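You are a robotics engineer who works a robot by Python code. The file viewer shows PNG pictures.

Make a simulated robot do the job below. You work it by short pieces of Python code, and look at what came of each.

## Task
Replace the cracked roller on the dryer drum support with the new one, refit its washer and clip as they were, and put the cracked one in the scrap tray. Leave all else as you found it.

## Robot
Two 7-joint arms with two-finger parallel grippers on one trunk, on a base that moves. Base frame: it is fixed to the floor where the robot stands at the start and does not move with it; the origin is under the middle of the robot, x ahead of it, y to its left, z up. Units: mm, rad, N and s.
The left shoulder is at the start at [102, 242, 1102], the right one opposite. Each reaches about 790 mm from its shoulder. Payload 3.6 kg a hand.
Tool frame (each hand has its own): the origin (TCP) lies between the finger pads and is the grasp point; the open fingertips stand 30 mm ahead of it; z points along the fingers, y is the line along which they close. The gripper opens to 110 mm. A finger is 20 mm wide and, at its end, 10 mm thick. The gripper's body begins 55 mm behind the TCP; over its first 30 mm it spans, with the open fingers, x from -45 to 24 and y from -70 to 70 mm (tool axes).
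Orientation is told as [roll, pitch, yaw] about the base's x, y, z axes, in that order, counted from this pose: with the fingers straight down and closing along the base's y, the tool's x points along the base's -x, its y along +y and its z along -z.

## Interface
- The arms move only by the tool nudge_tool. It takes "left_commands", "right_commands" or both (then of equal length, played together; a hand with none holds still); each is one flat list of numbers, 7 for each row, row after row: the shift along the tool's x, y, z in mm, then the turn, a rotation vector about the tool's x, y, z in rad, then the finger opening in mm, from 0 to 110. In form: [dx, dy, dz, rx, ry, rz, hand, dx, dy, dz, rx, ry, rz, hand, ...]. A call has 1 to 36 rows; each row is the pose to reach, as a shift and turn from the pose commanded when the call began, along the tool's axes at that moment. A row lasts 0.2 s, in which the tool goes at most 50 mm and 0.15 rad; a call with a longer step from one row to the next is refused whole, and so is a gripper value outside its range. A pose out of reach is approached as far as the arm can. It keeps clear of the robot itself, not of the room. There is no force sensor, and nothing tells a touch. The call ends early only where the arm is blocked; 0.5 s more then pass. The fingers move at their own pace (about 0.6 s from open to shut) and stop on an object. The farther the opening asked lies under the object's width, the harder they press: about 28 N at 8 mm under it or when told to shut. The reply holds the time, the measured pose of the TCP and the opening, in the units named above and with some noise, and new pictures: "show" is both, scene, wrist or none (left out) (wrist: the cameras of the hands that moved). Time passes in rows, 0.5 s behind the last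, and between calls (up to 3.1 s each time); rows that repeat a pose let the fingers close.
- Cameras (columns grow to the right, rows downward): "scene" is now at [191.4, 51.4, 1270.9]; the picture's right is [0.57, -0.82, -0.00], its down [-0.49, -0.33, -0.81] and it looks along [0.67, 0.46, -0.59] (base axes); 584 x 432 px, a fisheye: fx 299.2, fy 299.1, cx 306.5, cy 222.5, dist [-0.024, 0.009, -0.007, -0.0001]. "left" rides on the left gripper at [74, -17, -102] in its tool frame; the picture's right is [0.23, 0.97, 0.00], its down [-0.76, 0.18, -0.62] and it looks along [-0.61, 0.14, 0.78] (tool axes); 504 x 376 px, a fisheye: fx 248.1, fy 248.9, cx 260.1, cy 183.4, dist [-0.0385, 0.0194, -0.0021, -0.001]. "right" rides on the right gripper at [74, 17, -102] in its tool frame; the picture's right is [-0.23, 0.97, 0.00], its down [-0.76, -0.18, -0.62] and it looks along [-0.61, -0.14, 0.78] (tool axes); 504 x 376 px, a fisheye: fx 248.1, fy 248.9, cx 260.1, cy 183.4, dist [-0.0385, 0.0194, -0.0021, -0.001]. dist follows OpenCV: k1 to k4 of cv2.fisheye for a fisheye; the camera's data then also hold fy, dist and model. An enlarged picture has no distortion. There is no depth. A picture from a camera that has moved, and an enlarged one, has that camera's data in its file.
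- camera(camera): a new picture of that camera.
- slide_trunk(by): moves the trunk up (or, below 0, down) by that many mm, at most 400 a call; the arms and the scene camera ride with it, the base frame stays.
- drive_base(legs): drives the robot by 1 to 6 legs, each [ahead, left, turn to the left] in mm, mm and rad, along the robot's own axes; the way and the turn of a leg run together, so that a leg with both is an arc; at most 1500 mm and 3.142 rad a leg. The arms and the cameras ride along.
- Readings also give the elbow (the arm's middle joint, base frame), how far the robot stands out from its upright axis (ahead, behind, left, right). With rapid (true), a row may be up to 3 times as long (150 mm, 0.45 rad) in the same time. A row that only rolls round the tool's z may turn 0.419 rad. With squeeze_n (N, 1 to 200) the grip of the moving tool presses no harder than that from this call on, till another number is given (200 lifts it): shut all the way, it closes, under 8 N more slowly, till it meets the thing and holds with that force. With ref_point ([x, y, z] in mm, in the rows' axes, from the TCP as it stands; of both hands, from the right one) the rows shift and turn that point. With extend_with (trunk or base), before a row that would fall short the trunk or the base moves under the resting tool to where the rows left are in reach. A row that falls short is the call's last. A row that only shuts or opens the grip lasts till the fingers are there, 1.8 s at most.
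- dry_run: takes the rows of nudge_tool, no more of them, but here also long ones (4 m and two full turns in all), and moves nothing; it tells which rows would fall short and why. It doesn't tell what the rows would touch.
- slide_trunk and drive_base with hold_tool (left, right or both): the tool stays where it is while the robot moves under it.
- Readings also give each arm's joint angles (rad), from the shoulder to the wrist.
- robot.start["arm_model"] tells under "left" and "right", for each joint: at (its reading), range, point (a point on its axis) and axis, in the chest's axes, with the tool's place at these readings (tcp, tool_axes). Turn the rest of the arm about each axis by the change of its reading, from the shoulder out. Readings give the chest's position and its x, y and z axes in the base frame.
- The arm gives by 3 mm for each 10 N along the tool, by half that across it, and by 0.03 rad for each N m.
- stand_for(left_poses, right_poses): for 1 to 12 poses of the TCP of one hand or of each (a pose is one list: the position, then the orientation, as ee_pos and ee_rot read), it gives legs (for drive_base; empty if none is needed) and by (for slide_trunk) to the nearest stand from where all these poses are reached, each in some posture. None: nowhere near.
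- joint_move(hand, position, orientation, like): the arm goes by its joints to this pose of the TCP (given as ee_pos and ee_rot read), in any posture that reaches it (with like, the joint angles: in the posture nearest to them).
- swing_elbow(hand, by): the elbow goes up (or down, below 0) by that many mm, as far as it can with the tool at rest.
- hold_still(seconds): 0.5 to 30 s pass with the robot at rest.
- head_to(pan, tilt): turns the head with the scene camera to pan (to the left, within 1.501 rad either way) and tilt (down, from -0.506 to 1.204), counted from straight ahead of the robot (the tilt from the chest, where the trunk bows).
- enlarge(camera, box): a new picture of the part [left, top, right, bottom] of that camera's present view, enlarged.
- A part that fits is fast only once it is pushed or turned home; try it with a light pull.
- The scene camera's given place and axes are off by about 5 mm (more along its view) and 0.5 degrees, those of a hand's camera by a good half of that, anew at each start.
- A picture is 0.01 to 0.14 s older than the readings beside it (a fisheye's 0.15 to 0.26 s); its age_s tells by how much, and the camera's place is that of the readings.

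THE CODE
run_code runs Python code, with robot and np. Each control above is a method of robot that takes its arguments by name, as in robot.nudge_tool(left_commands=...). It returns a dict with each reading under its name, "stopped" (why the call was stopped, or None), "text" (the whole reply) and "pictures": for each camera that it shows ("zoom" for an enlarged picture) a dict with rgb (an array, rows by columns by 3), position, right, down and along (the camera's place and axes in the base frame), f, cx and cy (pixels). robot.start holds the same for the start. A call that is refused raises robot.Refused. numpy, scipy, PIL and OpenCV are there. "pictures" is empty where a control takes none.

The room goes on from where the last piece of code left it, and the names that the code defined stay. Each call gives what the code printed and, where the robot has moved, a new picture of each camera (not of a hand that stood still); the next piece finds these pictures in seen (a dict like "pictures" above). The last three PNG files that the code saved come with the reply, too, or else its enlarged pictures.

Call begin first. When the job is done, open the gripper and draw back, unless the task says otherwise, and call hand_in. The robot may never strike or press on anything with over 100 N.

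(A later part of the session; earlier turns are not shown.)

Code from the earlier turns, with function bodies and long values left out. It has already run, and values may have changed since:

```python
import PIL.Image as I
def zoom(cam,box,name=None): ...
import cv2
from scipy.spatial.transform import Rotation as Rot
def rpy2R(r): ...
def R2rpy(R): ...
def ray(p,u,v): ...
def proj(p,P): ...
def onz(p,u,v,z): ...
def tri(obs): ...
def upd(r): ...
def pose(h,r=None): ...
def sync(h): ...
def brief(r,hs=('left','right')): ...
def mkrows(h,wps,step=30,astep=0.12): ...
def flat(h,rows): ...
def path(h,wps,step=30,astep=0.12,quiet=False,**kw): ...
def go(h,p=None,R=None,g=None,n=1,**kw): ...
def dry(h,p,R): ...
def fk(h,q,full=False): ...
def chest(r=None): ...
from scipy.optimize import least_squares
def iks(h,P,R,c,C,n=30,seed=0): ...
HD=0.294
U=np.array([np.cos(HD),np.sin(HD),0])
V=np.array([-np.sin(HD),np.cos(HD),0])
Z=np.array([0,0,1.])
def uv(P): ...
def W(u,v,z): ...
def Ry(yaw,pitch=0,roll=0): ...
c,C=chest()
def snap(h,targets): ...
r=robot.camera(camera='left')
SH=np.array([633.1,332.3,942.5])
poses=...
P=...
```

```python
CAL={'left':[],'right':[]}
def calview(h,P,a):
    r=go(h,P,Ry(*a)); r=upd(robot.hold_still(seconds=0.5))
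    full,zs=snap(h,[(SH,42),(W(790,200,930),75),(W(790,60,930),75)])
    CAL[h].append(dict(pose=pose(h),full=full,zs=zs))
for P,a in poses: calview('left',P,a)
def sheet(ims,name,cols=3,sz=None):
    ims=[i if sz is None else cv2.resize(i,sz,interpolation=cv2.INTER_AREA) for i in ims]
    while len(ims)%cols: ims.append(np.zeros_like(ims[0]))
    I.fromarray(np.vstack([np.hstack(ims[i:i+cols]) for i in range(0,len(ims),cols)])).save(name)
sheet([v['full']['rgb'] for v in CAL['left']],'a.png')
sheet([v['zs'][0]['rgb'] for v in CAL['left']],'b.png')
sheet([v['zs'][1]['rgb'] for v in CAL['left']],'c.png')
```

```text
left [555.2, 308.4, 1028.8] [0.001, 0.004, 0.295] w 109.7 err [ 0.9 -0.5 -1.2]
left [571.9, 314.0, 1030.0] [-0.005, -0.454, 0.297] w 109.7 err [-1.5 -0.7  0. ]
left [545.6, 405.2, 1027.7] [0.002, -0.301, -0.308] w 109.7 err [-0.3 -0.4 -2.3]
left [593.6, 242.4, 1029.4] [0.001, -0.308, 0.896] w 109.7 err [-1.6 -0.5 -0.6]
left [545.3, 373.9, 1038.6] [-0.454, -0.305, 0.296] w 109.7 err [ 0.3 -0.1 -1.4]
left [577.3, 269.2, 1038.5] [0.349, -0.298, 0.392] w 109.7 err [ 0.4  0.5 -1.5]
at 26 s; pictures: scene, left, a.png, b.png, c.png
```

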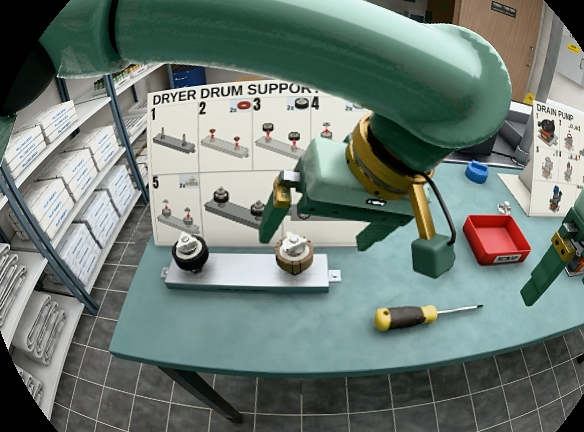

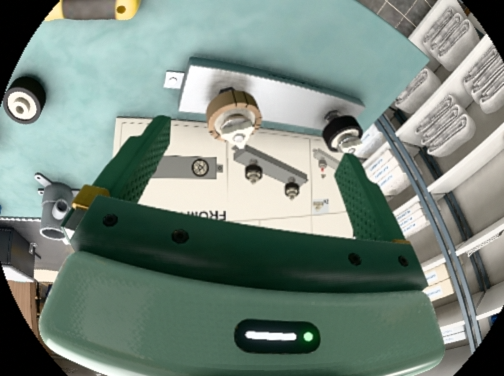

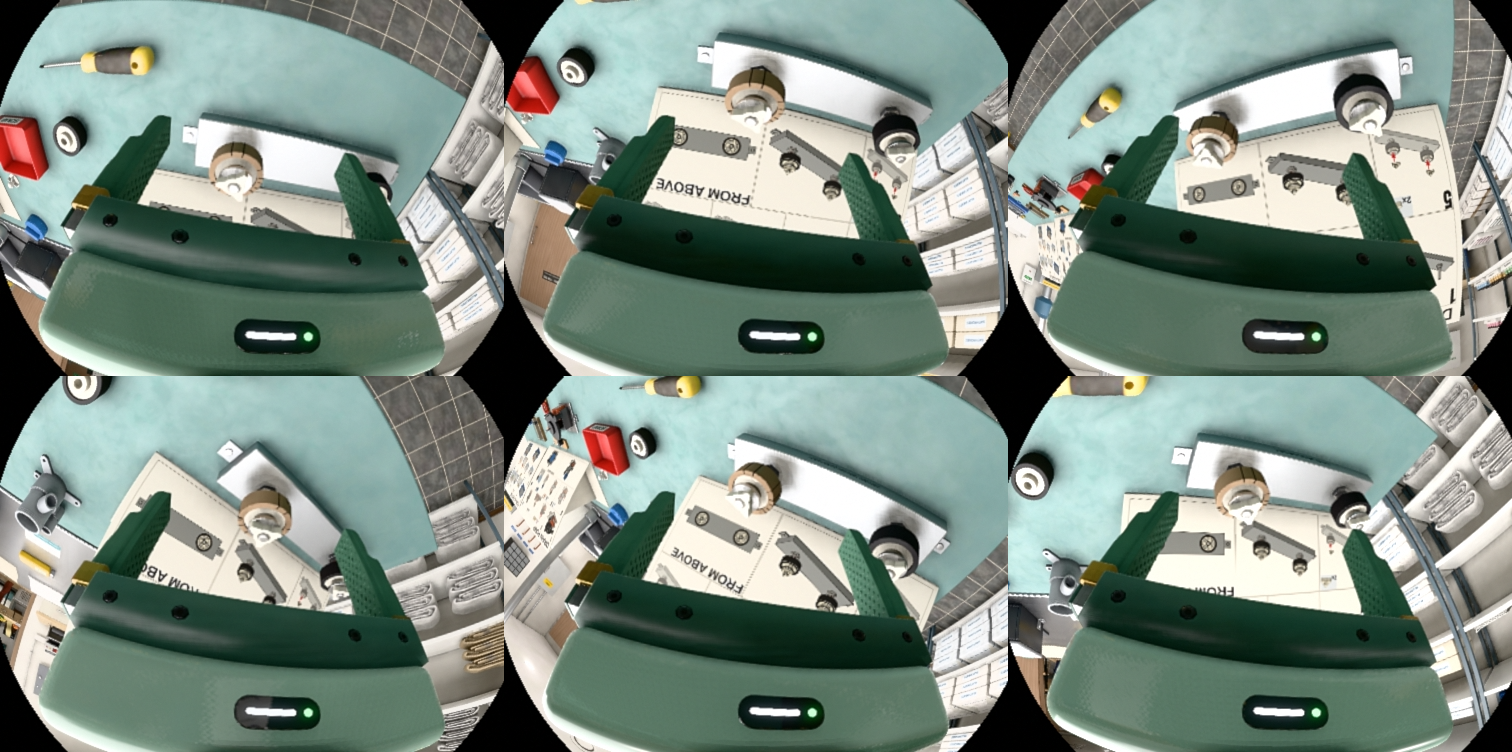

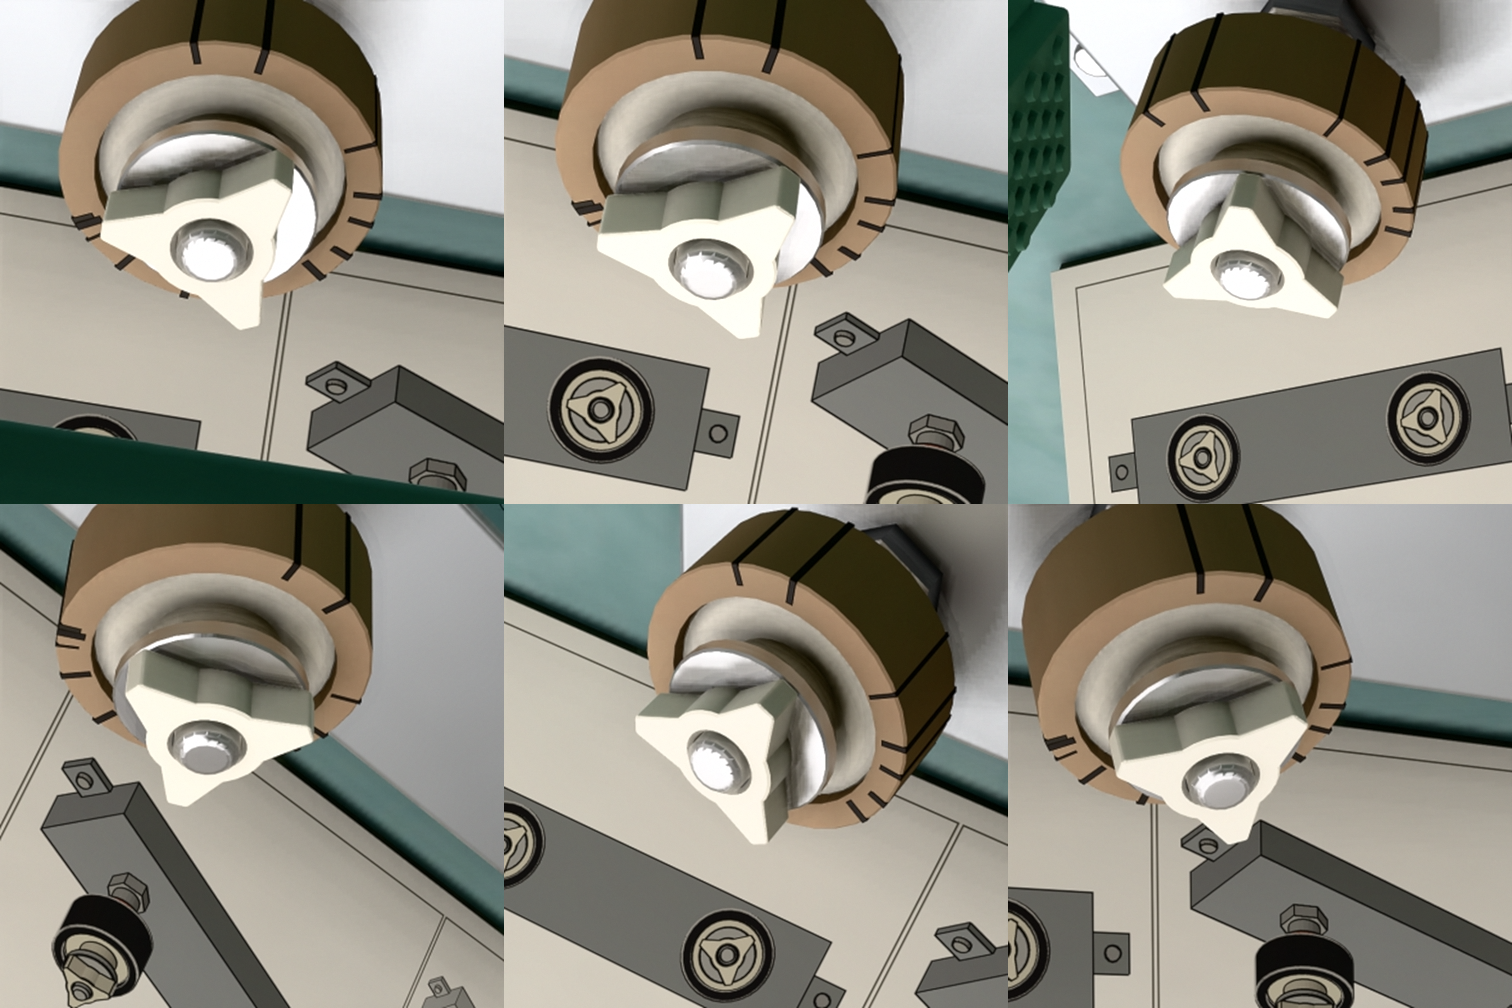

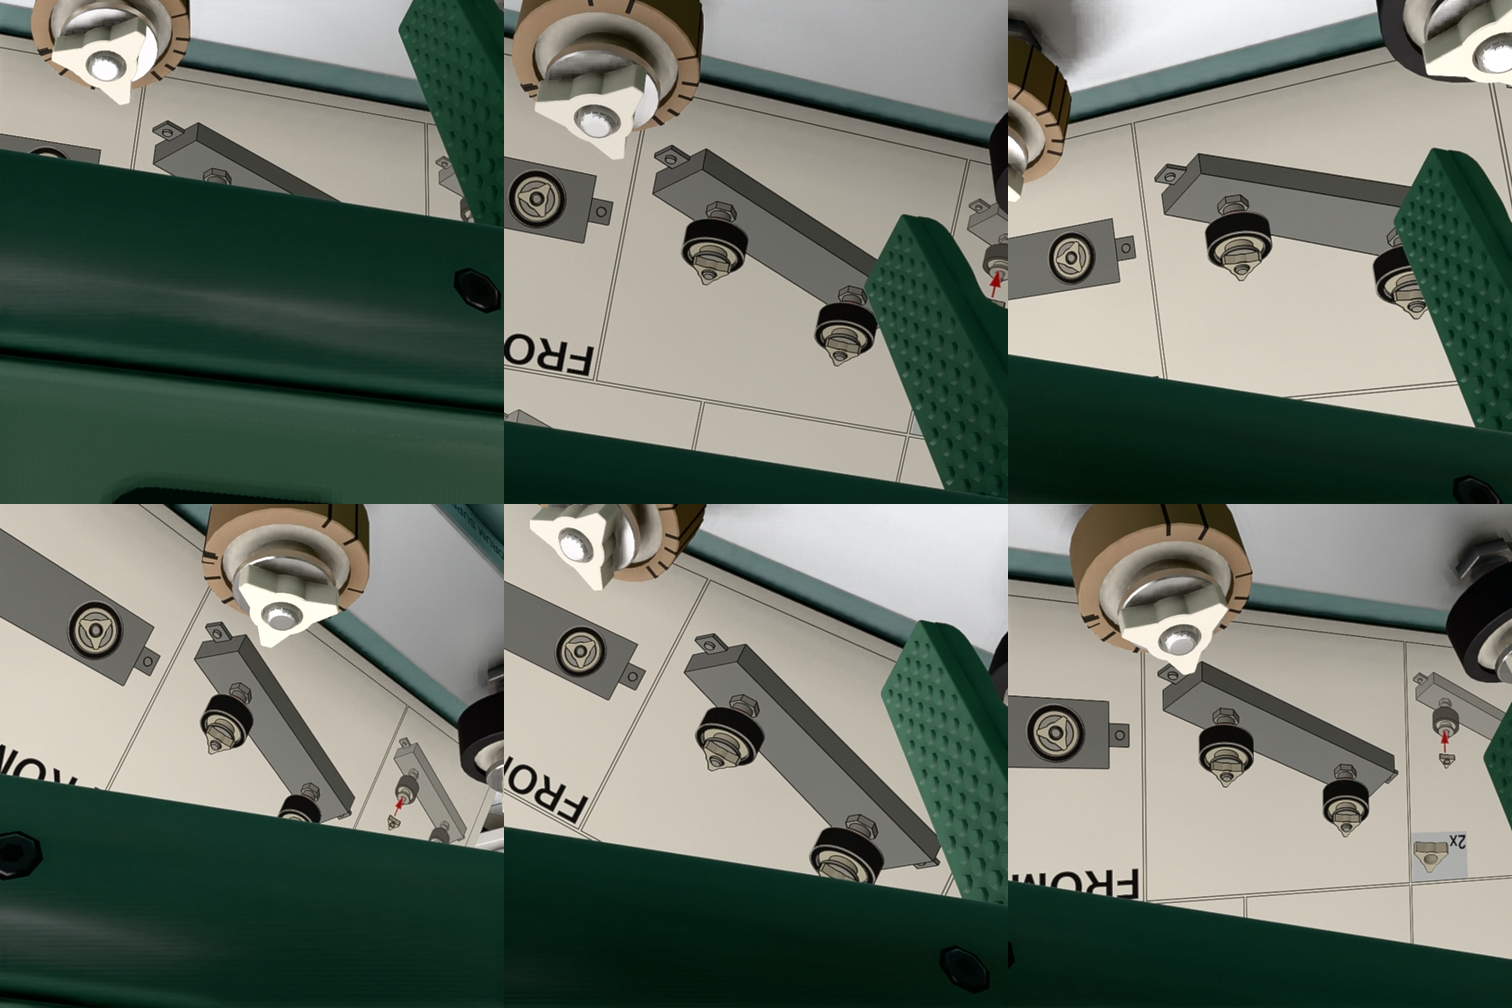

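```python
def corr(p,x):
    """apply mount correction x (3 shift in cam axes, 3 rotvec in cam axes)"""
    M=np.array([p['right'],p['down'],p['along']]).T
    Uu,_,Vt=np.linalg.svd(M); M=Uu@Vt
    q=dict(p); q['position']=np.array(p['position'])+M@x[:3]
    M2=M@Rot.from_rotvec(x[3:6]).as_matrix()
    q['right'],q['down'],q['along']=M2.T
    return q
L=CAL['left']
ob={'shaft':[(0,0,205,257),(1,0,204,274),(2,0,235,280),(3,0,206,252),(4,0,210,265),(5,0,210,286)],
'iso':[(0,0,336,386),(1,0,339,338),(3,0,85,276),(4,0,456,437),(5,0,200,342),(0,1,168,132),(1,1,168,158),(2,1,162,176),(3,1,217,130),(4,1,205,141)],
'rc':[(1,0,97,410),(2,0,420,415),(4,0,224,451),(1,1,34,199),(2,1,63,258),(3,1,96,127),(4,1,76,147),(5,1,48,229)],
'tab':[(1,1,97,212),(2,1,118,248),(3,1,147,157),(4,1,128,173),(5,1,112,231)]}
def res(x,show=False):
    out=[]
    for k,o in ob.items():
        X,e=tri([(corr(L[i]['zs'][j],x),u,v) for i,j,u,v in o])
        if show: print(k,X,uv(X),e)
        for i,j,u,v in o:
            q=corr(L[i]['zs'][j],x); out+=list((proj(q,X)-[u,v])/q['f']*1000)
    return np.r_[out,x[:3]/3,x[3:]/0.005]
res(np.zeros(6),True)
s=least_squares(res,np.zeros(6),x_scale=[1,1,1,.003,.003,.003]); print(s.x*[1,1,1,1000,1000,1000]); res(s.x,True); XC={'left':s.x}
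print(np.sqrt(np.diag(np.linalg.inv(s.jac.T@s.jac))))
```

```text
shaft [637.453 325.002 944.835] [704.3 126.3 944.8] [0.27, 0.77, 1.27, 0.61, 0.52, 1.07]
iso [702.987 385.608 887.904] [784.6 165.3 887.9] [0.39, 0.32, 0.47, 1.42, 0.89, 0.83, 1.2, 1.08, 0.62, 0.87]
rc [732.135 338.674 912.266] [798.9 112.  912.3] [0.48, 1.43, 0.67, 1.02, 0.46, 0.77, 1.02, 0.69]
tab [724.599 365.503 912.116] [799.4 139.8 912.1] [0.68, 0.86, 0.39, 0.93, 0.3]
[-0.739 -1.164  0.403 -8.423  5.952  0.304]
shaft [637.595 326.125 945.501] [704.7 127.4 945.5] [0.43, 0.61, 0.8, 0.6, 0.3, 1.27]
iso [702.644 387.185 889.558] [784.7 167.  889.6] [0.25, 0.21, 0.4, 1.06, 1.43, 0.59, 0.97, 0.44, 0.08, 0.36]
rc [732.216 340.503 913.521] [799.5 113.7 913.5] [0.31, 0.73, 0.23, 0.84, 0.25, 0.1, 0.49, 1.0]
tab [724.407 367.171 913.557] [799.7 141.5 913.6] [0.5, 0.2, 0.47, 0.34, 0.63]
[0.973 0.993 0.663 0.003 0.003 0.002]
at 26 s; pictures: none, as the robot has not moved
```

```python
def rectify(p,O,e1,e2,nx,ny,mm):
    xs,ys=np.meshgrid(np.arange(nx)*mm,np.arange(ny)*mm)
    P=O+xs[...,None]*e1+ys[...,None]*e2
    q=proj(p,P.reshape(-1,3)).reshape(ny,nx,2).astype(np.float32)
    return cv2.remap(p['rgb'],q[...,0],q[...,1],cv2.INTER_CUBIC,borderValue=(0,0,0))
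lean=np.arctan2(15,24)
BE1=-V; BE2=-(np.sin(lean)*U+np.cos(lean)*Z)
BO=W(799.6,300,913.5)-BE2*75
MM=0.4;NX,NY=760,380
ims=[]
for v in L:
    for j in(1,2): ims.append(rectify(corr(v['zs'][j],XC['left']),BO,BE1,BE2,NX,NY,MM))
sheet(ims,'a.png',cols=2,sz=(570,285))
for v in L:
    P,R=v['pose']; f=v['full']; print(R.T@(f['position']-P), R.T@f['along'], [np.round(z['position']-f['position'],1) for z in v['zs']])
```

```text
[  74.056  -18.4   -102.95 ] [-0.605  0.145  0.783] [array([0., 0., 0.]), array([0., 0., 0.]), array([0., 0., 0.])]
[  73.358  -17.94  -103.158] [-0.606  0.143  0.782] [array([0., 0., 0.]), array([0., 0., 0.]), array([0., 0., 0.])]
[  73.791  -16.981 -103.075] [-0.608  0.141  0.781] [array([0., 0., 0.]), array([0., 0., 0.]), array([0., 0., 0.])]
[  75.026  -18.156 -104.139] [-0.606  0.142  0.782] [array([0., 0., 0.]), array([0., 0., 0.]), array([0., 0., 0.])]
[  73.618  -18.994 -102.721] [-0.605  0.141  0.784] [array([0., 0., 0.]), array([0., 0., 0.]), array([0., 0., 0.])]
[  74.012  -17.593 -104.   ] [-0.606  0.142  0.783] [array([0., 0., 0.]), array([0., 0., 0.]), array([0., 0., 0.])]
at 26 s; pictures: a.png
```

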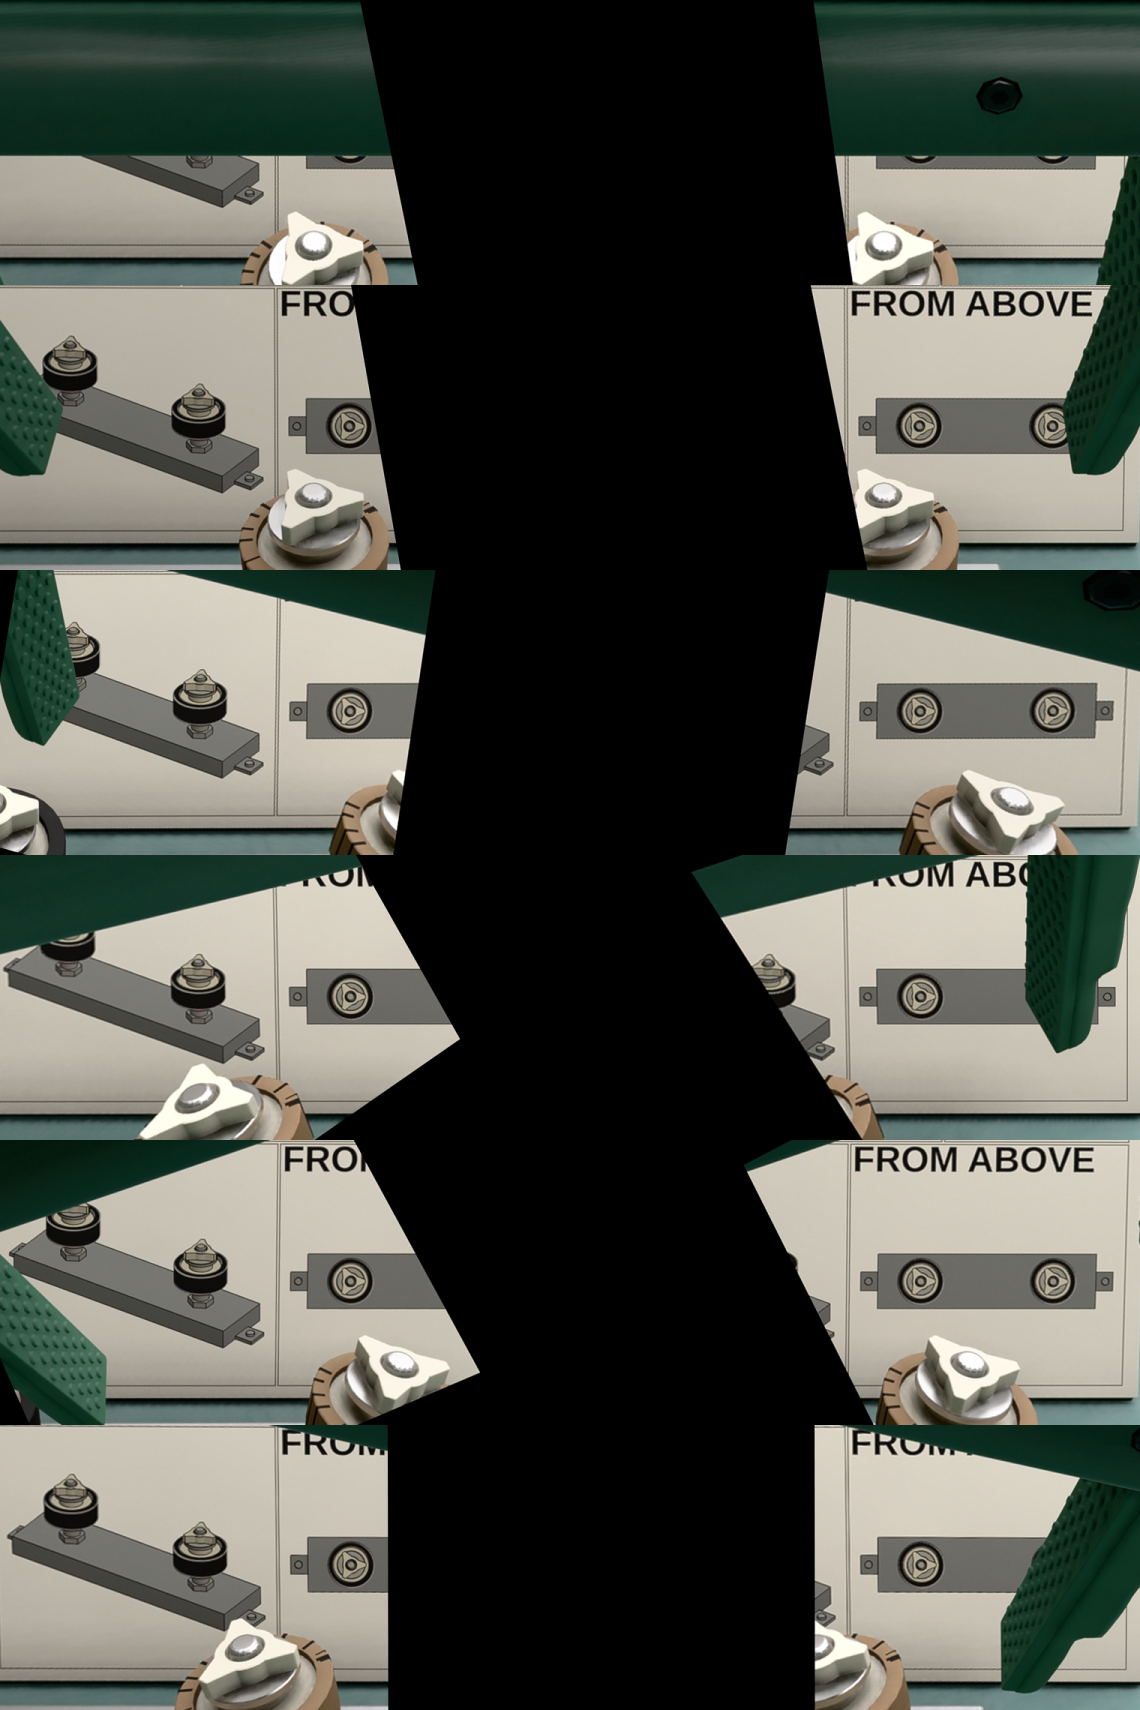

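```python
Ms=[];Ts=[]
for v in L:
    P,R=v['pose']; f=v['full']; Ts.append(R.T@(f['position']-P)); Ms.append(R.T@np.array([f['right'],f['down'],f['along']]).T)
Tm=np.mean(Ts,0); Mm=Rot.from_matrix(Ms).mean().as_matrix()
def frompose(p,ps,T=Tm,M=Mm):
    P,R=ps; q=dict(p); q['position']=P+R@T; q['right'],q['down'],q['along']=(R@M).T; return q
def res2(x,show=False):
    out=[]
    for k,o in ob.items():
        cams=[corr(frompose(L[i]['zs'][j],L[i]['pose']),x) for i,j,u,v in o]
        X,e=tri([(q,u,v) for q,(i,j,u,v) in zip(cams,o)])
        if show: print(k,X,uv(X),e)
        for q,(i,j,u,v) in zip(cams,o): out+=list((proj(q,X)-[u,v])/q['f']*1000)
    return np.r_[out,x[:3]/3,x[3:]/0.005]
s2=least_squares(res2,np.zeros(6),x_scale=[1,1,1,.003,.003,.003]); print(s2.x*[1,1,1,1000,1000,1000],s2.cost,s.cost); res2(s2.x,True)
for k in range(4):
    r=upd(robot.hold_still(seconds=0.5)); f=robot.camera(camera='left')['pictures']['left']
    print(r['left_ee_pos'],r['left_ee_rot'],f['position'],f['along'],r['chest position'])
```

```text
[ 3.203 -2.359  2.237 -4.682 -1.739 -1.005] 61.83156016401965 68.6572408960534
shaft [636.553 327.777 942.785] [704.2 129.3 942.8] [0.66, 0.54, 0.78, 0.56, 0.32, 1.13]
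iso [702.216 388.173 886.251] [784.6 168.  886.3] [0.59, 0.33, 0.51, 0.83, 1.22, 0.42, 0.77, 0.75, 0.19, 0.15]
rc [731.351 341.536 910.44 ] [798.9 114.9 910.4] [0.19, 1.09, 0.08, 0.37, 0.14, 0.13, 0.36, 0.94]
tab [723.552 368.243 910.431] [799.2 142.8 910.4] [0.02, 0.48, 0.55, 0.33, 0.72]
[577.4, 268.9, 1039.0] [0.348, -0.3, 0.389] [ 506.4  183.6 1104.6] [ 0.573  0.667 -0.476] [224.2, 190.5, 1109.3]
[577.4, 268.9, 1039.0] [0.348, -0.3, 0.389] [ 506.4  183.7 1104.6] [ 0.573  0.667 -0.476] [224.1, 190.5, 1109.3]
[577.4, 268.9, 1039.0] [0.348, -0.3, 0.389] [ 506.4  183.7 1104.6] [ 0.573  0.667 -0.476] [224.1, 190.5, 1109.3]
[577.4, 268.9, 1039.0] [0.348, -0.3, 0.389] [ 506.4  183.7 1104.6] [ 0.573  0.667 -0.476] [224.1, 190.5, 1109.3]
at 28 s; pictures: scene
```

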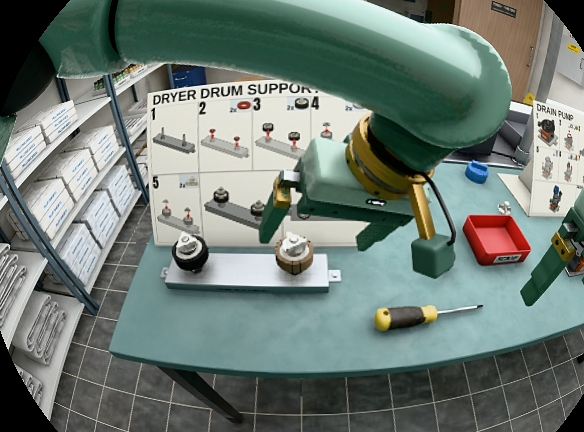

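```python
def avgcam(p,ps,T,M):
    a=frompose(p,ps,T,M); q=dict(p); q['position']=(a['position']+np.array(p['position']))/2
    Mq=Rot.from_matrix([np.array([x['right'],x['down'],x['along']]).T for x in (a,p)]).mean().as_matrix()
    q['right'],q['down'],q['along']=Mq.T; return q
NOM={'left':(np.array([74,-17.4,-102.5]),Mm)}
def gray(a): return cv2.cvtColor(a,cv2.COLOR_RGB2GRAY).astype(np.float32)
def bpt(x,y): return BO+x*MM*BE1+y*MM*BE2
R_=lambda i,j: rectify(corr(L[i]['zs'][j],XC['left']),BO,BE1,BE2,NX,NY,MM)
# templates (x,y in rectified px) from chosen reference views
TEMPL=[]
def addT(im,pts,hw=16):
    g=gray(im)
    for x,y in pts: TEMPL.append((x,y,g[y-hw:y+hw+1,x-hw:x+hw+1].copy()))
addT(R_(4,1),[(333,258),(268,215),(268,150),(98,92),(98,150),(25,148),(298,270)])
addT(R_(4,2),[(398,188),(468,188),(643,188),(712,188),(400,26),(470,26),(560,26),(660,26),(410,152),(700,224)])
def match(p,sr=10,th=0.9):
    im=rectify(p,BO,BE1,BE2,NX,NY,MM); g=cv2.copyMakeBorder(gray(im),40,40,40,40,cv2.BORDER_CONSTANT); out={}
    for k,(x,y,t) in enumerate(TEMPL):
        hw=t.shape[0]//2; w=g[y+40-hw-sr:y+40+hw+sr+1,x+40-hw-sr:x+40+hw+sr+1]
        m=cv2.matchTemplate(w,t,cv2.TM_CCOEFF_NORMED); j,i=np.unravel_index(m.argmax(),m.shape)
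        if m[j,i]<th or min(i,j)==0 or max(i,j)==2*sr: continue
        dx=0.5*(m[j,i-1]-m[j,i+1])/(m[j,i-1]-2*m[j,i]+m[j,i+1]); dy=0.5*(m[j-1,i]-m[j+1,i])/(m[j-1,i]-2*m[j,i]+m[j+1,i])
        out[k]=proj(p,bpt(x+i-sr+dx,y+j-sr+dy))
    return out
OBS=[]
for i,v in enumerate(L):
    for j in range(3):
        m=match(corr(v['zs'][j],XC['left']),th=0.85); print(i,j,list(m))
        OBS+=[(i,j,k,*q) for k,q in m.items()]
NT=len(TEMPL)
OBS+=[(i,j,NT,u,v) for i,j,u,v in ob['shaft']]
base=[[avgcam(z,v['pose'],Tm,Mm) for z in v['zs']] for v in L]
P0=np.array([bpt(x,y) for x,y,t in TEMPL]+[[637,326.5,944]])
def ba(x):
    xc=x[:6]; dv=x[6:42].reshape(6,6); P=P0+x[42:].reshape(-1,3); out=[]; cams={}
    for i,j,k,u,v in OBS:
        if (i,j) not in cams: cams[i,j]=corr(corr(base[i][j],xc),dv[i])
        q=cams[i,j]; out+=list((proj(q,P[k])-[u,v])/(0.4 if k<NT else 1.5))
    return np.r_[out,xc[:3]/2,xc[3:]/0.004,(dv[:,:3]/0.4).ravel(),(dv[:,3:]/0.0012).ravel(),x[42:]/30]
sB=least_squares(ba,np.zeros(42+3*(NT+1)),x_scale=np.r_[np.tile([1,1,1,.003,.003,.003],7),np.ones(3*(NT+1))],loss='soft_l1')
x=sB.x; print('rms',np.sqrt(np.mean(sB.fun[:2*len(OBS)]**2)))
print(x[:42].reshape(7,6)*[1,1,1,1000,1000,1000]); PB=P0+x[42:].reshape(-1,3)
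print(np.array([uv(p) for p in PB])); print(np.sqrt(np.diag(np.linalg.inv(sB.jac.T@sB.jac)))[[0,1,2,3,4,5,-3,-2,-1]])
LC=[[corr(corr(base[i][j],x[:6]),x[6+6*i:12+6*i]) for j in range(3)] for i in range(6)]
```

```text
0 0 [0, 6]
0 1 [0, 1, 6]
0 2 [16]
1 0 [0, 1, 6, 7, 8]
1 1 [0, 1, 2, 4, 6, 7, 8, 11, 15]
1 2 [7, 8, 9, 11, 12, 13, 14, 15]
2 0 [8, 9, 10, 16]
2 1 [0, 1, 2, 6, 7, 8, 15]
2 2 [0, 7, 8, 9, 10, 15, 16]
3 0 [0, 1, 6]
3 1 [0, 1, 2, 4, 5, 6, 7, 8, 15]
3 2 [2, 7, 8, 10, 13, 15]
4 0 [0, 8]
4 1 [0, 1, 2, 3, 4, 5, 6, 7, 8, 11, 12, 15]
4 2 [7, 8, 9, 10, 11, 12, 13, 14, 15, 16]
5 0 [1, 7]
5 1 [1, 2, 4, 5, 7, 8, 11, 15]
5 2 [7, 8, 11, 15]
rms 0.38804383270628284
[[ 1.644 -0.14   0.72  -1.579 -1.921 -1.177]
 [ 0.025 -0.058  0.062  0.329 -0.463  0.142]
 [-0.331  0.122  0.021  0.058 -0.146  0.444]
 [ 0.083  0.533  0.12  -0.683  0.091  0.074]
 [-0.097 -0.083  0.386 -0.258 -0.25   0.257]
 [ 0.09  -0.056 -0.231 -0.251  0.329 -0.635]
 [ 0.24  -0.315 -0.316  0.668  0.264 -0.452]]
[[785.4 166.5 887.4]
 [794.  192.8 902.6]
 [807.  193.  925.2]
 [819.2 261.  944.7]
 [807.  260.9 925. ]
 [807.4 290.  925.7]
 [783.  180.6 883.2]
 [799.5 140.8 912.1]
 [799.6 112.6 912. ]
 [799.9  41.7 912. ]
 [799.9  13.8 912.1]
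 [831.8 140.8 968.2]
 [832.  112.8 968.2]
 [832.   76.7 968.4]
 [832.3  36.5 968.4]
 [806.9 136.1 924.5]
 [792.2  18.6 899.7]
 [704.5 127.7 944.7]]
[1.168 0.935 1.626 0.002 0.003 0.003 0.722 0.831 1.047]
at 28 s; pictures: none, as the robot has not moved
```

```python
XC['left']=x[:6].copy()
SH=PB[-1].copy()
def topview(p,Cn,z,half=30,mm=0.12,grid=5):
    n=int(2*half/mm); c_=np.array([Cn[0],Cn[1],z])
    im=rectify(p,c_+half*V+half*U,-V,-U,n,n,mm).copy()
    if grid:
        for k in np.arange(-half,half+.1,grid):
            for l in np.arange(-half,half+.1,grid):
                cv2.circle(im,(int(round((k+half)/mm)),int(round((l+half)/mm))),2 if (k or l) else 3,(255,0,0) if (k or l) else (0,0,255),-1)
    return im
sheet([topview(LC[i][0],SH,942.5) for i in range(6)],'a.png')
go('left',W(610,135,1030),Ry(0))
FING={'left':{},'right':{}}
ims=[]
for g in (110,60,30,0):
    r=go('left',g=g,n=4)
    w=r['left_grip_width']
    if g==110: zs=[zoom('left',[120,100,204,184]),zoom('left',[315,135,399,219])]
    elif g==60: zs=[zoom('left',[160,100,244,184]),zoom('left',[270,125,354,209])]
    else: zs=[zoom('left',[210,105,294,189])]
    FING['left'][g]=(w,pose('left'),zs); ims+=[z['rgb'] for z in zs]
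sheet(ims,'b.png')
```

```text
left [546.6, 305.2, 1029.3] [-0.002, -0.004, 0.293] w 109.7 err [ 1.9 -0.8 -0.7]
left [546.8, 305.0, 1029.5] [0.0, -0.004, 0.293] w 109.7 err [ 2.1 -1.  -0.5]
left [546.7, 305.7, 1029.6] [0.0, -0.004, 0.293] w 59.4 err [ 2.  -0.3 -0.4]
left [544.4, 306.3, 1029.5] [0.0, -0.004, 0.293] w 29.7 err [-0.3  0.3 -0.5]
left [544.9, 306.3, 1029.0] [0.0, -0.002, 0.293] w 0.1 err [ 0.2  0.3 -1. ]
at 34 s; pictures: scene, left, a.png, b.png
```

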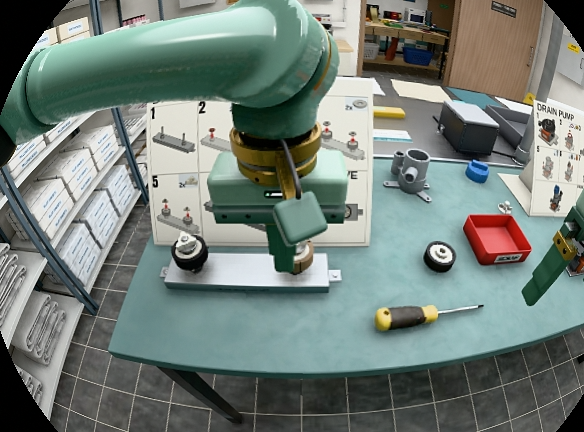

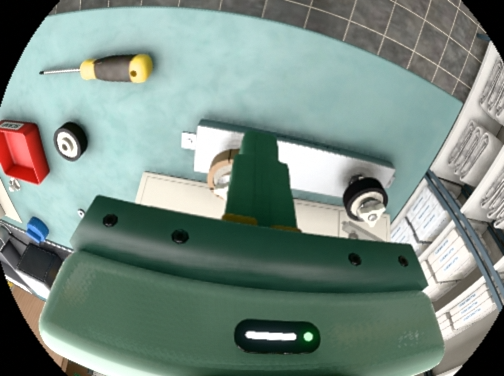

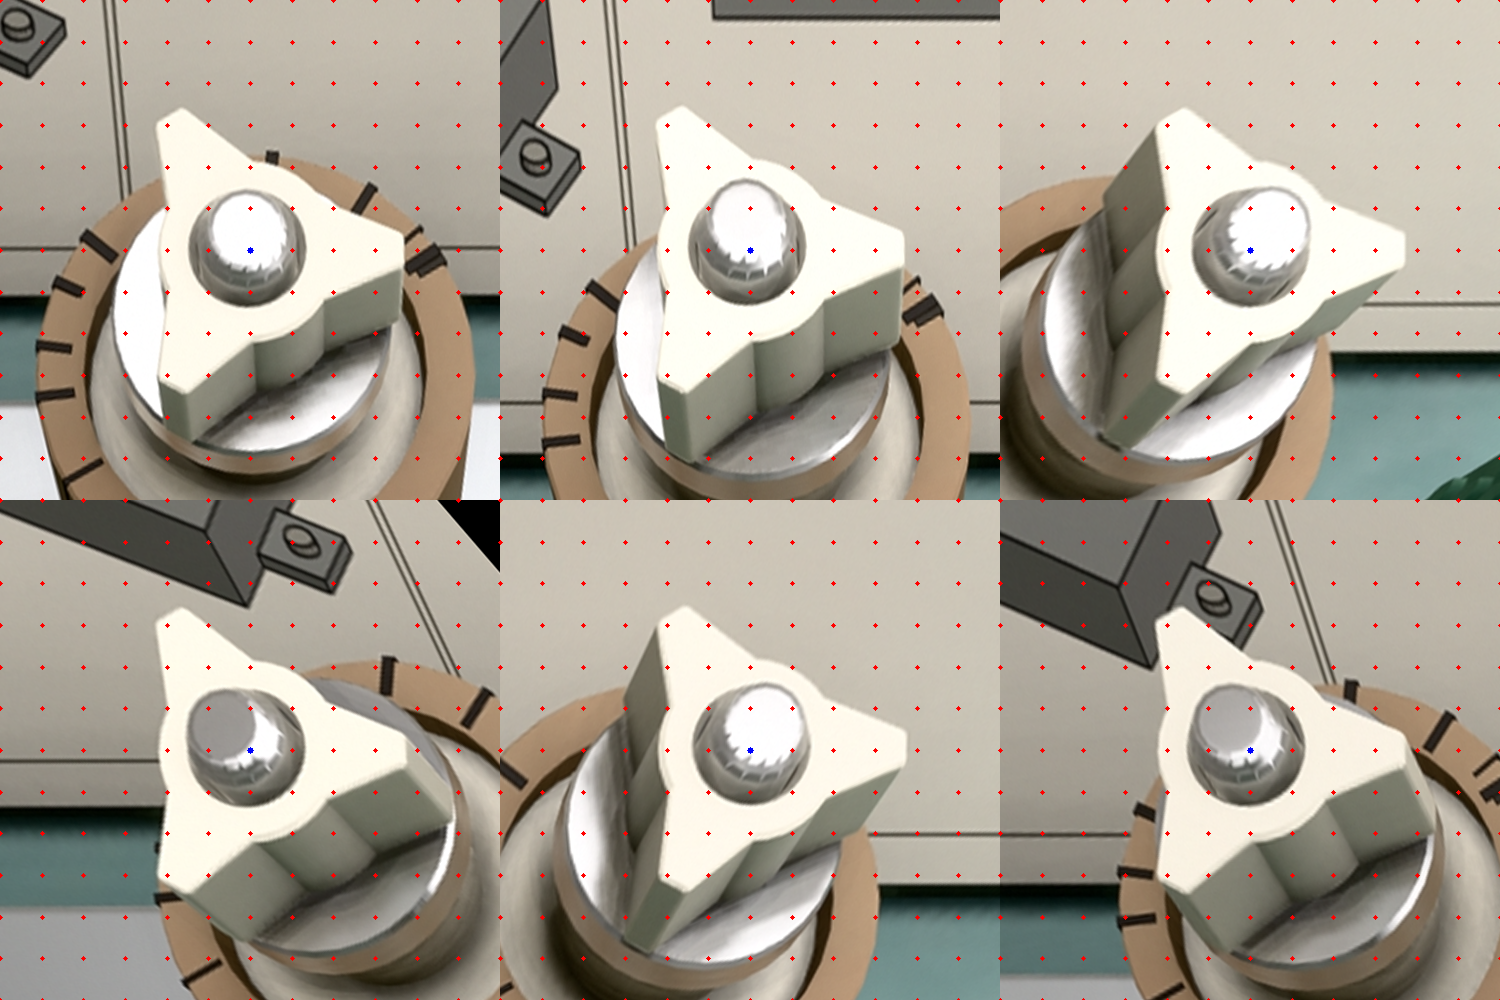

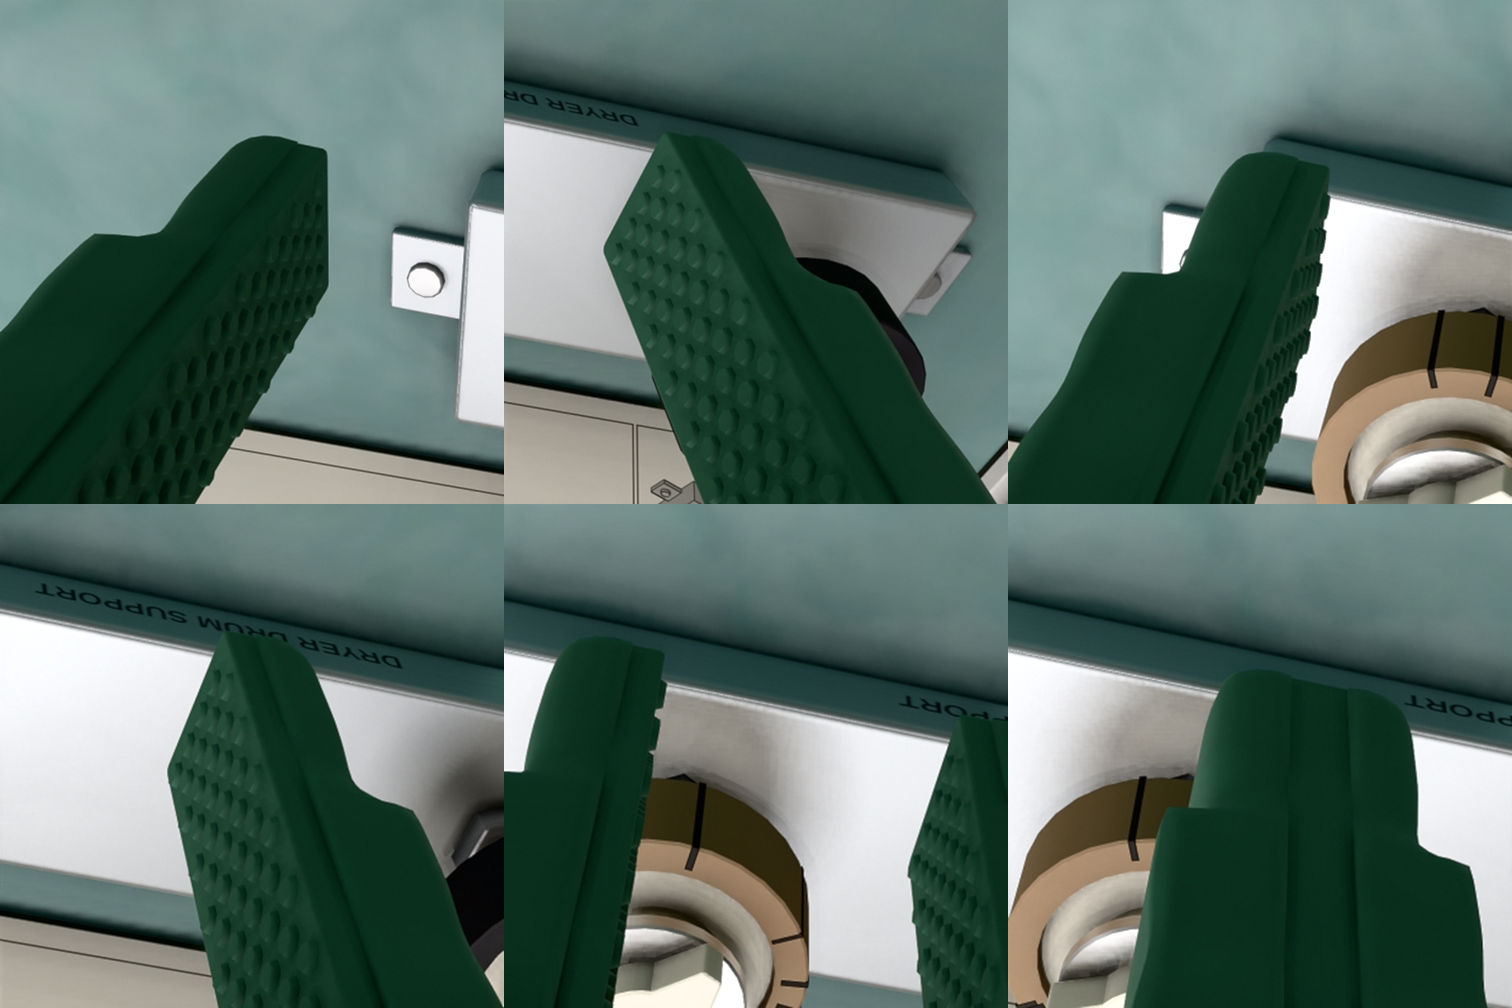

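```python
MOUNT={'left':(Tm,Mm)}
def toolcam(h,p):
    T,M=MOUNT[h]; return corr(frompose(p,(np.zeros(3),np.eye(3)),T,M),XC[h])
def ony(p,u,v,y):
    o,d=ray(p,u,v); return o+d*(y-o[1])/d[1]
F=FING['left']
fo=[(110,0,-1,'n',328,149),(110,0,-1,'f',328,288),(110,1,1,'n',160,132),(110,1,1,'f',100,249),(60,0,-1,'n',321,165),(60,1,1,'n',224,128),(60,1,1,'f',167,266),(30,0,-1,'n',160,147),(30,0,1,'n',459,212)]
for g,j,sg,nm,u,v in fo:
    q=toolcam('left',F[g][2][j]); o,d=ray(q,u,v)
    print(g,sg,nm,'on y:',ony(q,u,v,sg*F[g][0]/2),'on z=30:',onz(q,u,v,30))
print(toolcam('left',F[110][2][0])['position'])
```

```text
110 -1 n on y: [ 10.126 -54.85   26.673] on z=30: [  8.482 -55.841  30.   ]
110 -1 f on y: [ -8.753 -54.85   26.253] on z=30: [-11.158 -55.969  30.   ]
110 1 n on y: [ 8.958 54.85  28.912] on z=30: [ 8.42  55.438 30.   ]
110 1 f on y: [-9.704 54.85  28.408] on z=30: [-10.721  55.714  30.   ]
60 -1 n on y: [ 14.102 -29.7    18.877] on z=30: [  8.619 -30.923  30.   ]
60 1 n on y: [ 9.235 29.7   28.174] on z=30: [ 8.331 30.342 30.   ]
60 1 f on y: [-9.633 29.7   28.352] on z=30: [-10.685  30.279  30.   ]
30 -1 n on y: [-152.107  -14.85   355.314] on z=30: [  8.509 -15.903  30.   ]
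30 1 n on y: [10.297 14.85  26.126] on z=30: [ 8.381 15.788 30.   ]
[  74.022  -16.332 -102.691]
at 34 s; pictures: none, as the robot has not moved
```

```python
def fres(h,fo,xc,a,b,zt=30):
    T,M=MOUNT[h]; out=[]; F=FING[h]
    for g,j,sg,nm,u,v in fo:
        q=corr(frompose(F[g][2][j],(np.zeros(3),np.eye(3)),T,M),xc)
        out+=list((proj(q,[a if nm=='n' else -a,sg*(F[g][0]/2+b),zt])-[u,v])/1.5)
    return np.array(out)
def ba2(y): return np.r_[ba(y[:-3]),fres('left',fo,y[:6],y[-3],y[-2],y[-1]),(y[-1]-30)/0.5]
sB2=least_squares(ba2,np.r_[sB.x,9.6,0.9,30],x_scale=np.r_[np.tile([1,1,1,.003,.003,.003],7),np.ones(3*(NT+1)+3)],loss='soft_l1')
x=sB2.x[:-3]; print(sB2.x[-3:],sB.cost,sB2.cost,x[:6]*[1,1,1,1000,1000,1000]); print(sB2.fun[-19:])
PB=P0+x[42:].reshape(-1,3); SH=PB[-1].copy(); print(uv(SH)); XC['left']=x[:6].copy()
LC=[[corr(corr(base[i][j],x[:6]),x[6+6*i:12+6*i]) for j in range(3)] for i in range(6)]
def circ(Cn,r,z,n=90):
    t=np.linspace(0,2*np.pi,n); return np.stack([Cn[0]+r*np.cos(t),Cn[1]+r*np.sin(t),np.full(n,z)],1)
def overlay(p,curves,scale=2,dots=True):
    im=cv2.resize(p['rgb'],None,fx=scale,fy=scale,interpolation=cv2.INTER_CUBIC)
    cols=[(255,0,0),(0,255,0),(0,120,255),(255,0,255),(255,255,0),(0,255,255)]
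    for k,cv_ in enumerate(curves):
        q=(np.atleast_2d(proj(p,cv_))+0.5)*scale-0.5
        for a in q:
            if np.abs(a).max()<5000: cv2.circle(im,(int(round(a[0])),int(round(a[1]))),1 if len(q)>8 else 3,cols[k%6],-1)
    return im
zt=SH[2]
cur=[circ(SH,6.8,zt-2.2),circ(SH,17,zt-10.2),circ(SH,17,zt-13.2),circ(SH,28,zt-19),circ(SH,28,zt-41)]
sheet([overlay(LC[i][0],cur,1.5) for i in (1,2,3,4)],'a.png',cols=2)
```

```text
[ 9.64   0.977 29.93 ] 16.639595943667356 20.90426580404764 [ 2.085 -0.915 -0.322 -1.613 -1.849 -1.125]
[-0.363  0.093  0.319 -1.52   0.493 -0.058 -0.987  0.082  0.626  1.109  0.745 -0.534  0.599  0.624 -0.59   0.231 -0.968 -0.633 -0.139]
[704.  127.8 943.9]
at 34 s; pictures: a.png
```

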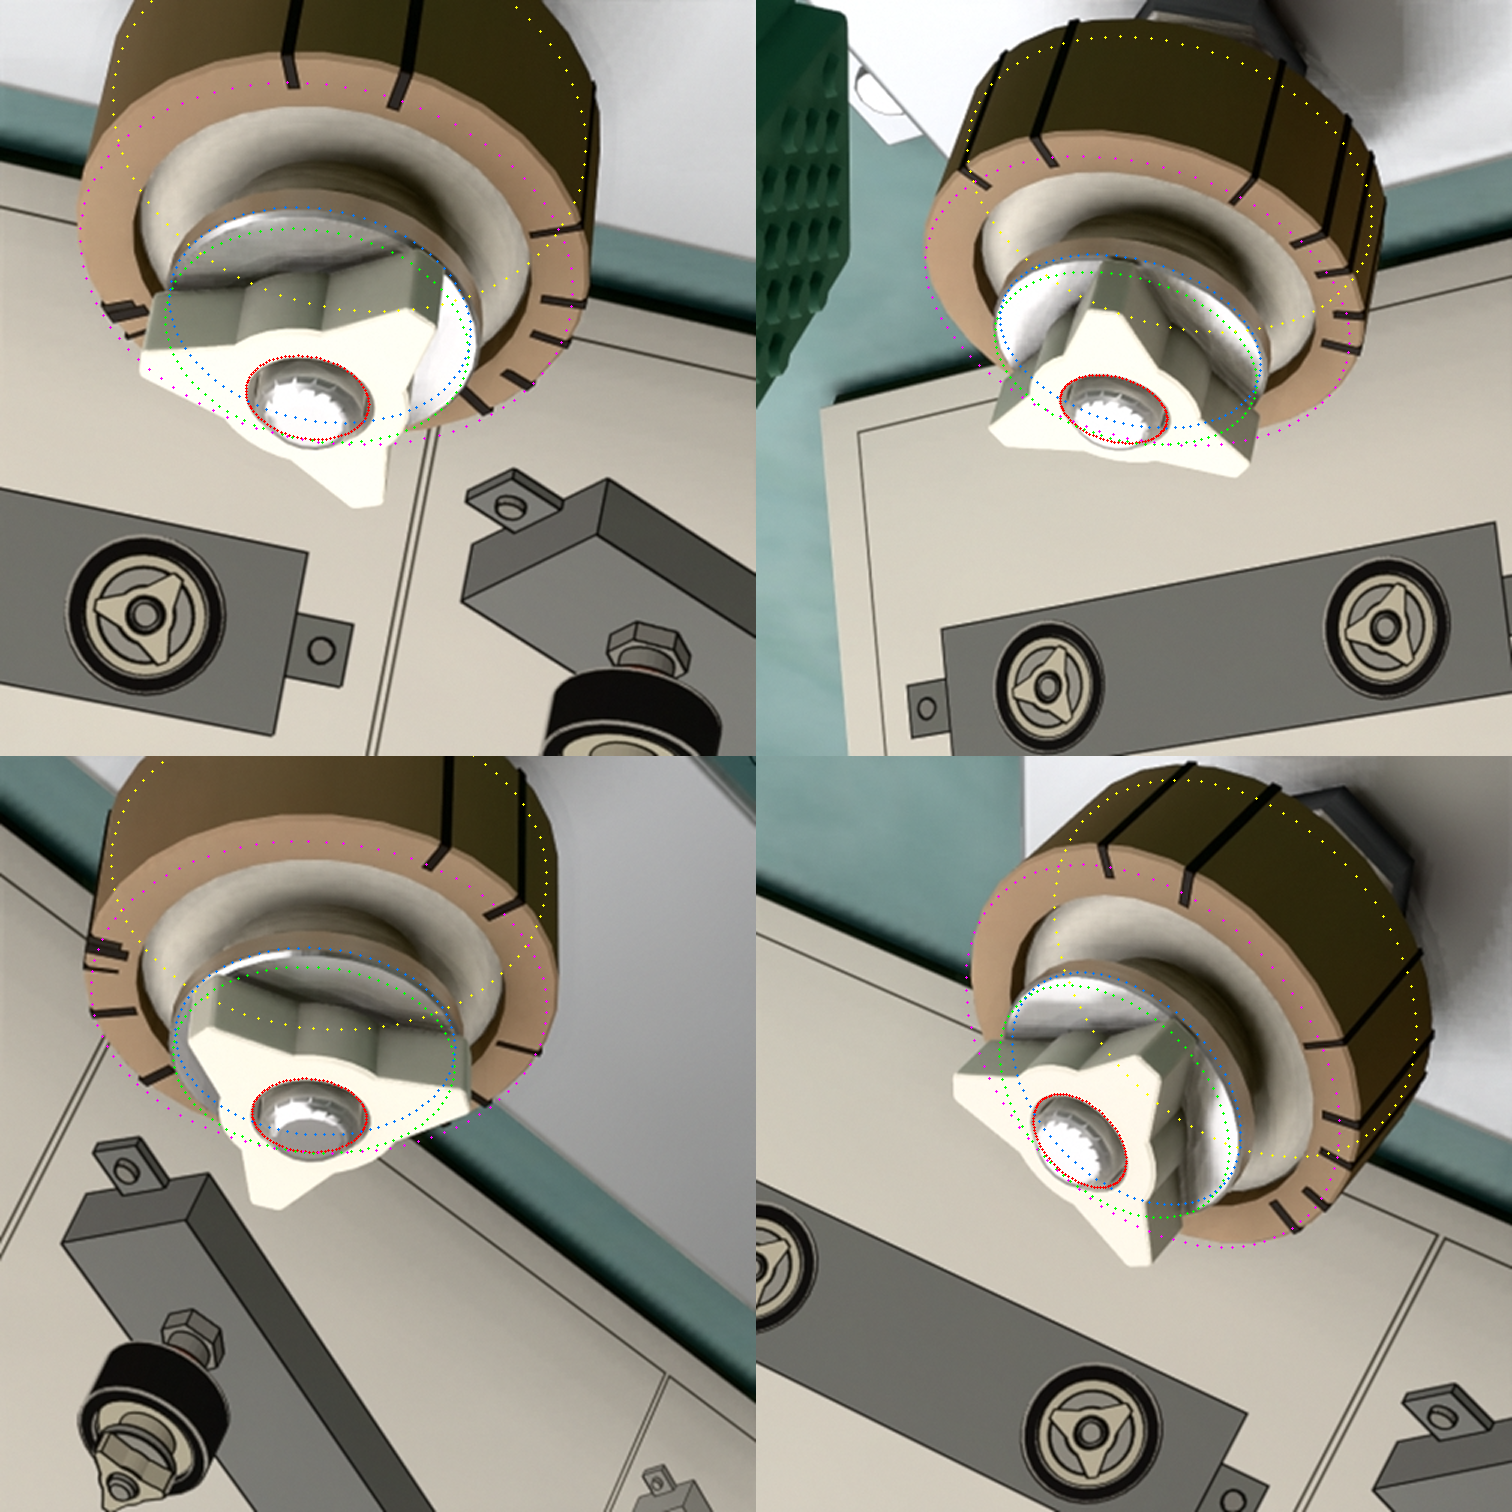

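```python
def fitcirc(obs,x0,fix={},show=True):
    """obs: list of (cam,[(u,v),...]); params cx,cy,r,z"""
    def full(y):
        y=y.copy()
        for k,v in fix.items(): y[k]=v
        return y
    def f(y):
        y0=y; y=full(y); out=[]
        for p,pts in obs:
            for u,v in pts:
                X=onz(p,u,v,y[3]); out.append(np.hypot(X[0]-y[0],X[1]-y[1])-y[2])
        return np.r_[out,(y0-x0)*1e-3]
    s=least_squares(f,np.array(x0,float)); y=full(s.x)
    if show: print('centre',uv([y[0],y[1],y[3]]),'r %.2f'%y[2],'rms %.2f'%np.sqrt(np.mean(s.fun[:-4]**2)))
    return y
def S15(pts,ox,oy): return [((u-ox+0.5)/1.5-0.5,(v-oy+0.5)/1.5-0.5) for u,v in pts]
# roller top outer edge
o=[(LC[1][0],S15([(80,225),(296,54),(409,72),(583,226),(588,304),(490,413)],0,0)),(LC[2][0],S15([(925,255),(1033,136),(1256,176),(1350,270),(1361,350)],756,0)),(LC[3][0],S15([(86,967),(446,847),(522,903),(541,1054),(310,815),(140,1084)],0,756)),(LC[4][0],S15([(1102,846),(1187,870),(1345,1042),(1353,1123),(1297,1233),(971,960)],756,756))]
y=fitcirc(o,[SH[0],SH[1],29,921])
# washer top edge
o=[(LC[1][0],S15([(300,208),(185,262),(470,300),(455,408)],0,0)),(LC[2][0],S15([(996,325),(1060,266),(1200,281),(1264,370)],756,0)),(LC[3][0],S15([(300,949),(420,988),(172,1045)],0,756)),(LC[4][0],S15([(1070,974),(1200,1045),(1241,1150),(1205,1208)],756,756))]
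y2=fitcirc(o,[SH[0],SH[1],18,931])
cur=[circ(SH,6.8,zt-2.2),circ(SH,18,zt-12.2),circ(SH,18,zt-15.2),circ(SH,30,zt-22.5),circ(SH,30,zt-44.5)]
sheet([overlay(LC[i][0],cur,1.5) for i in (1,2,3,4)],'a.png',cols=2)
```

```text
centre [704.  128.3 922.3] r 29.35 rms 0.34
centre [704.  128.3 932. ] r 17.72 rms 0.51
at 34 s; pictures: a.png
```

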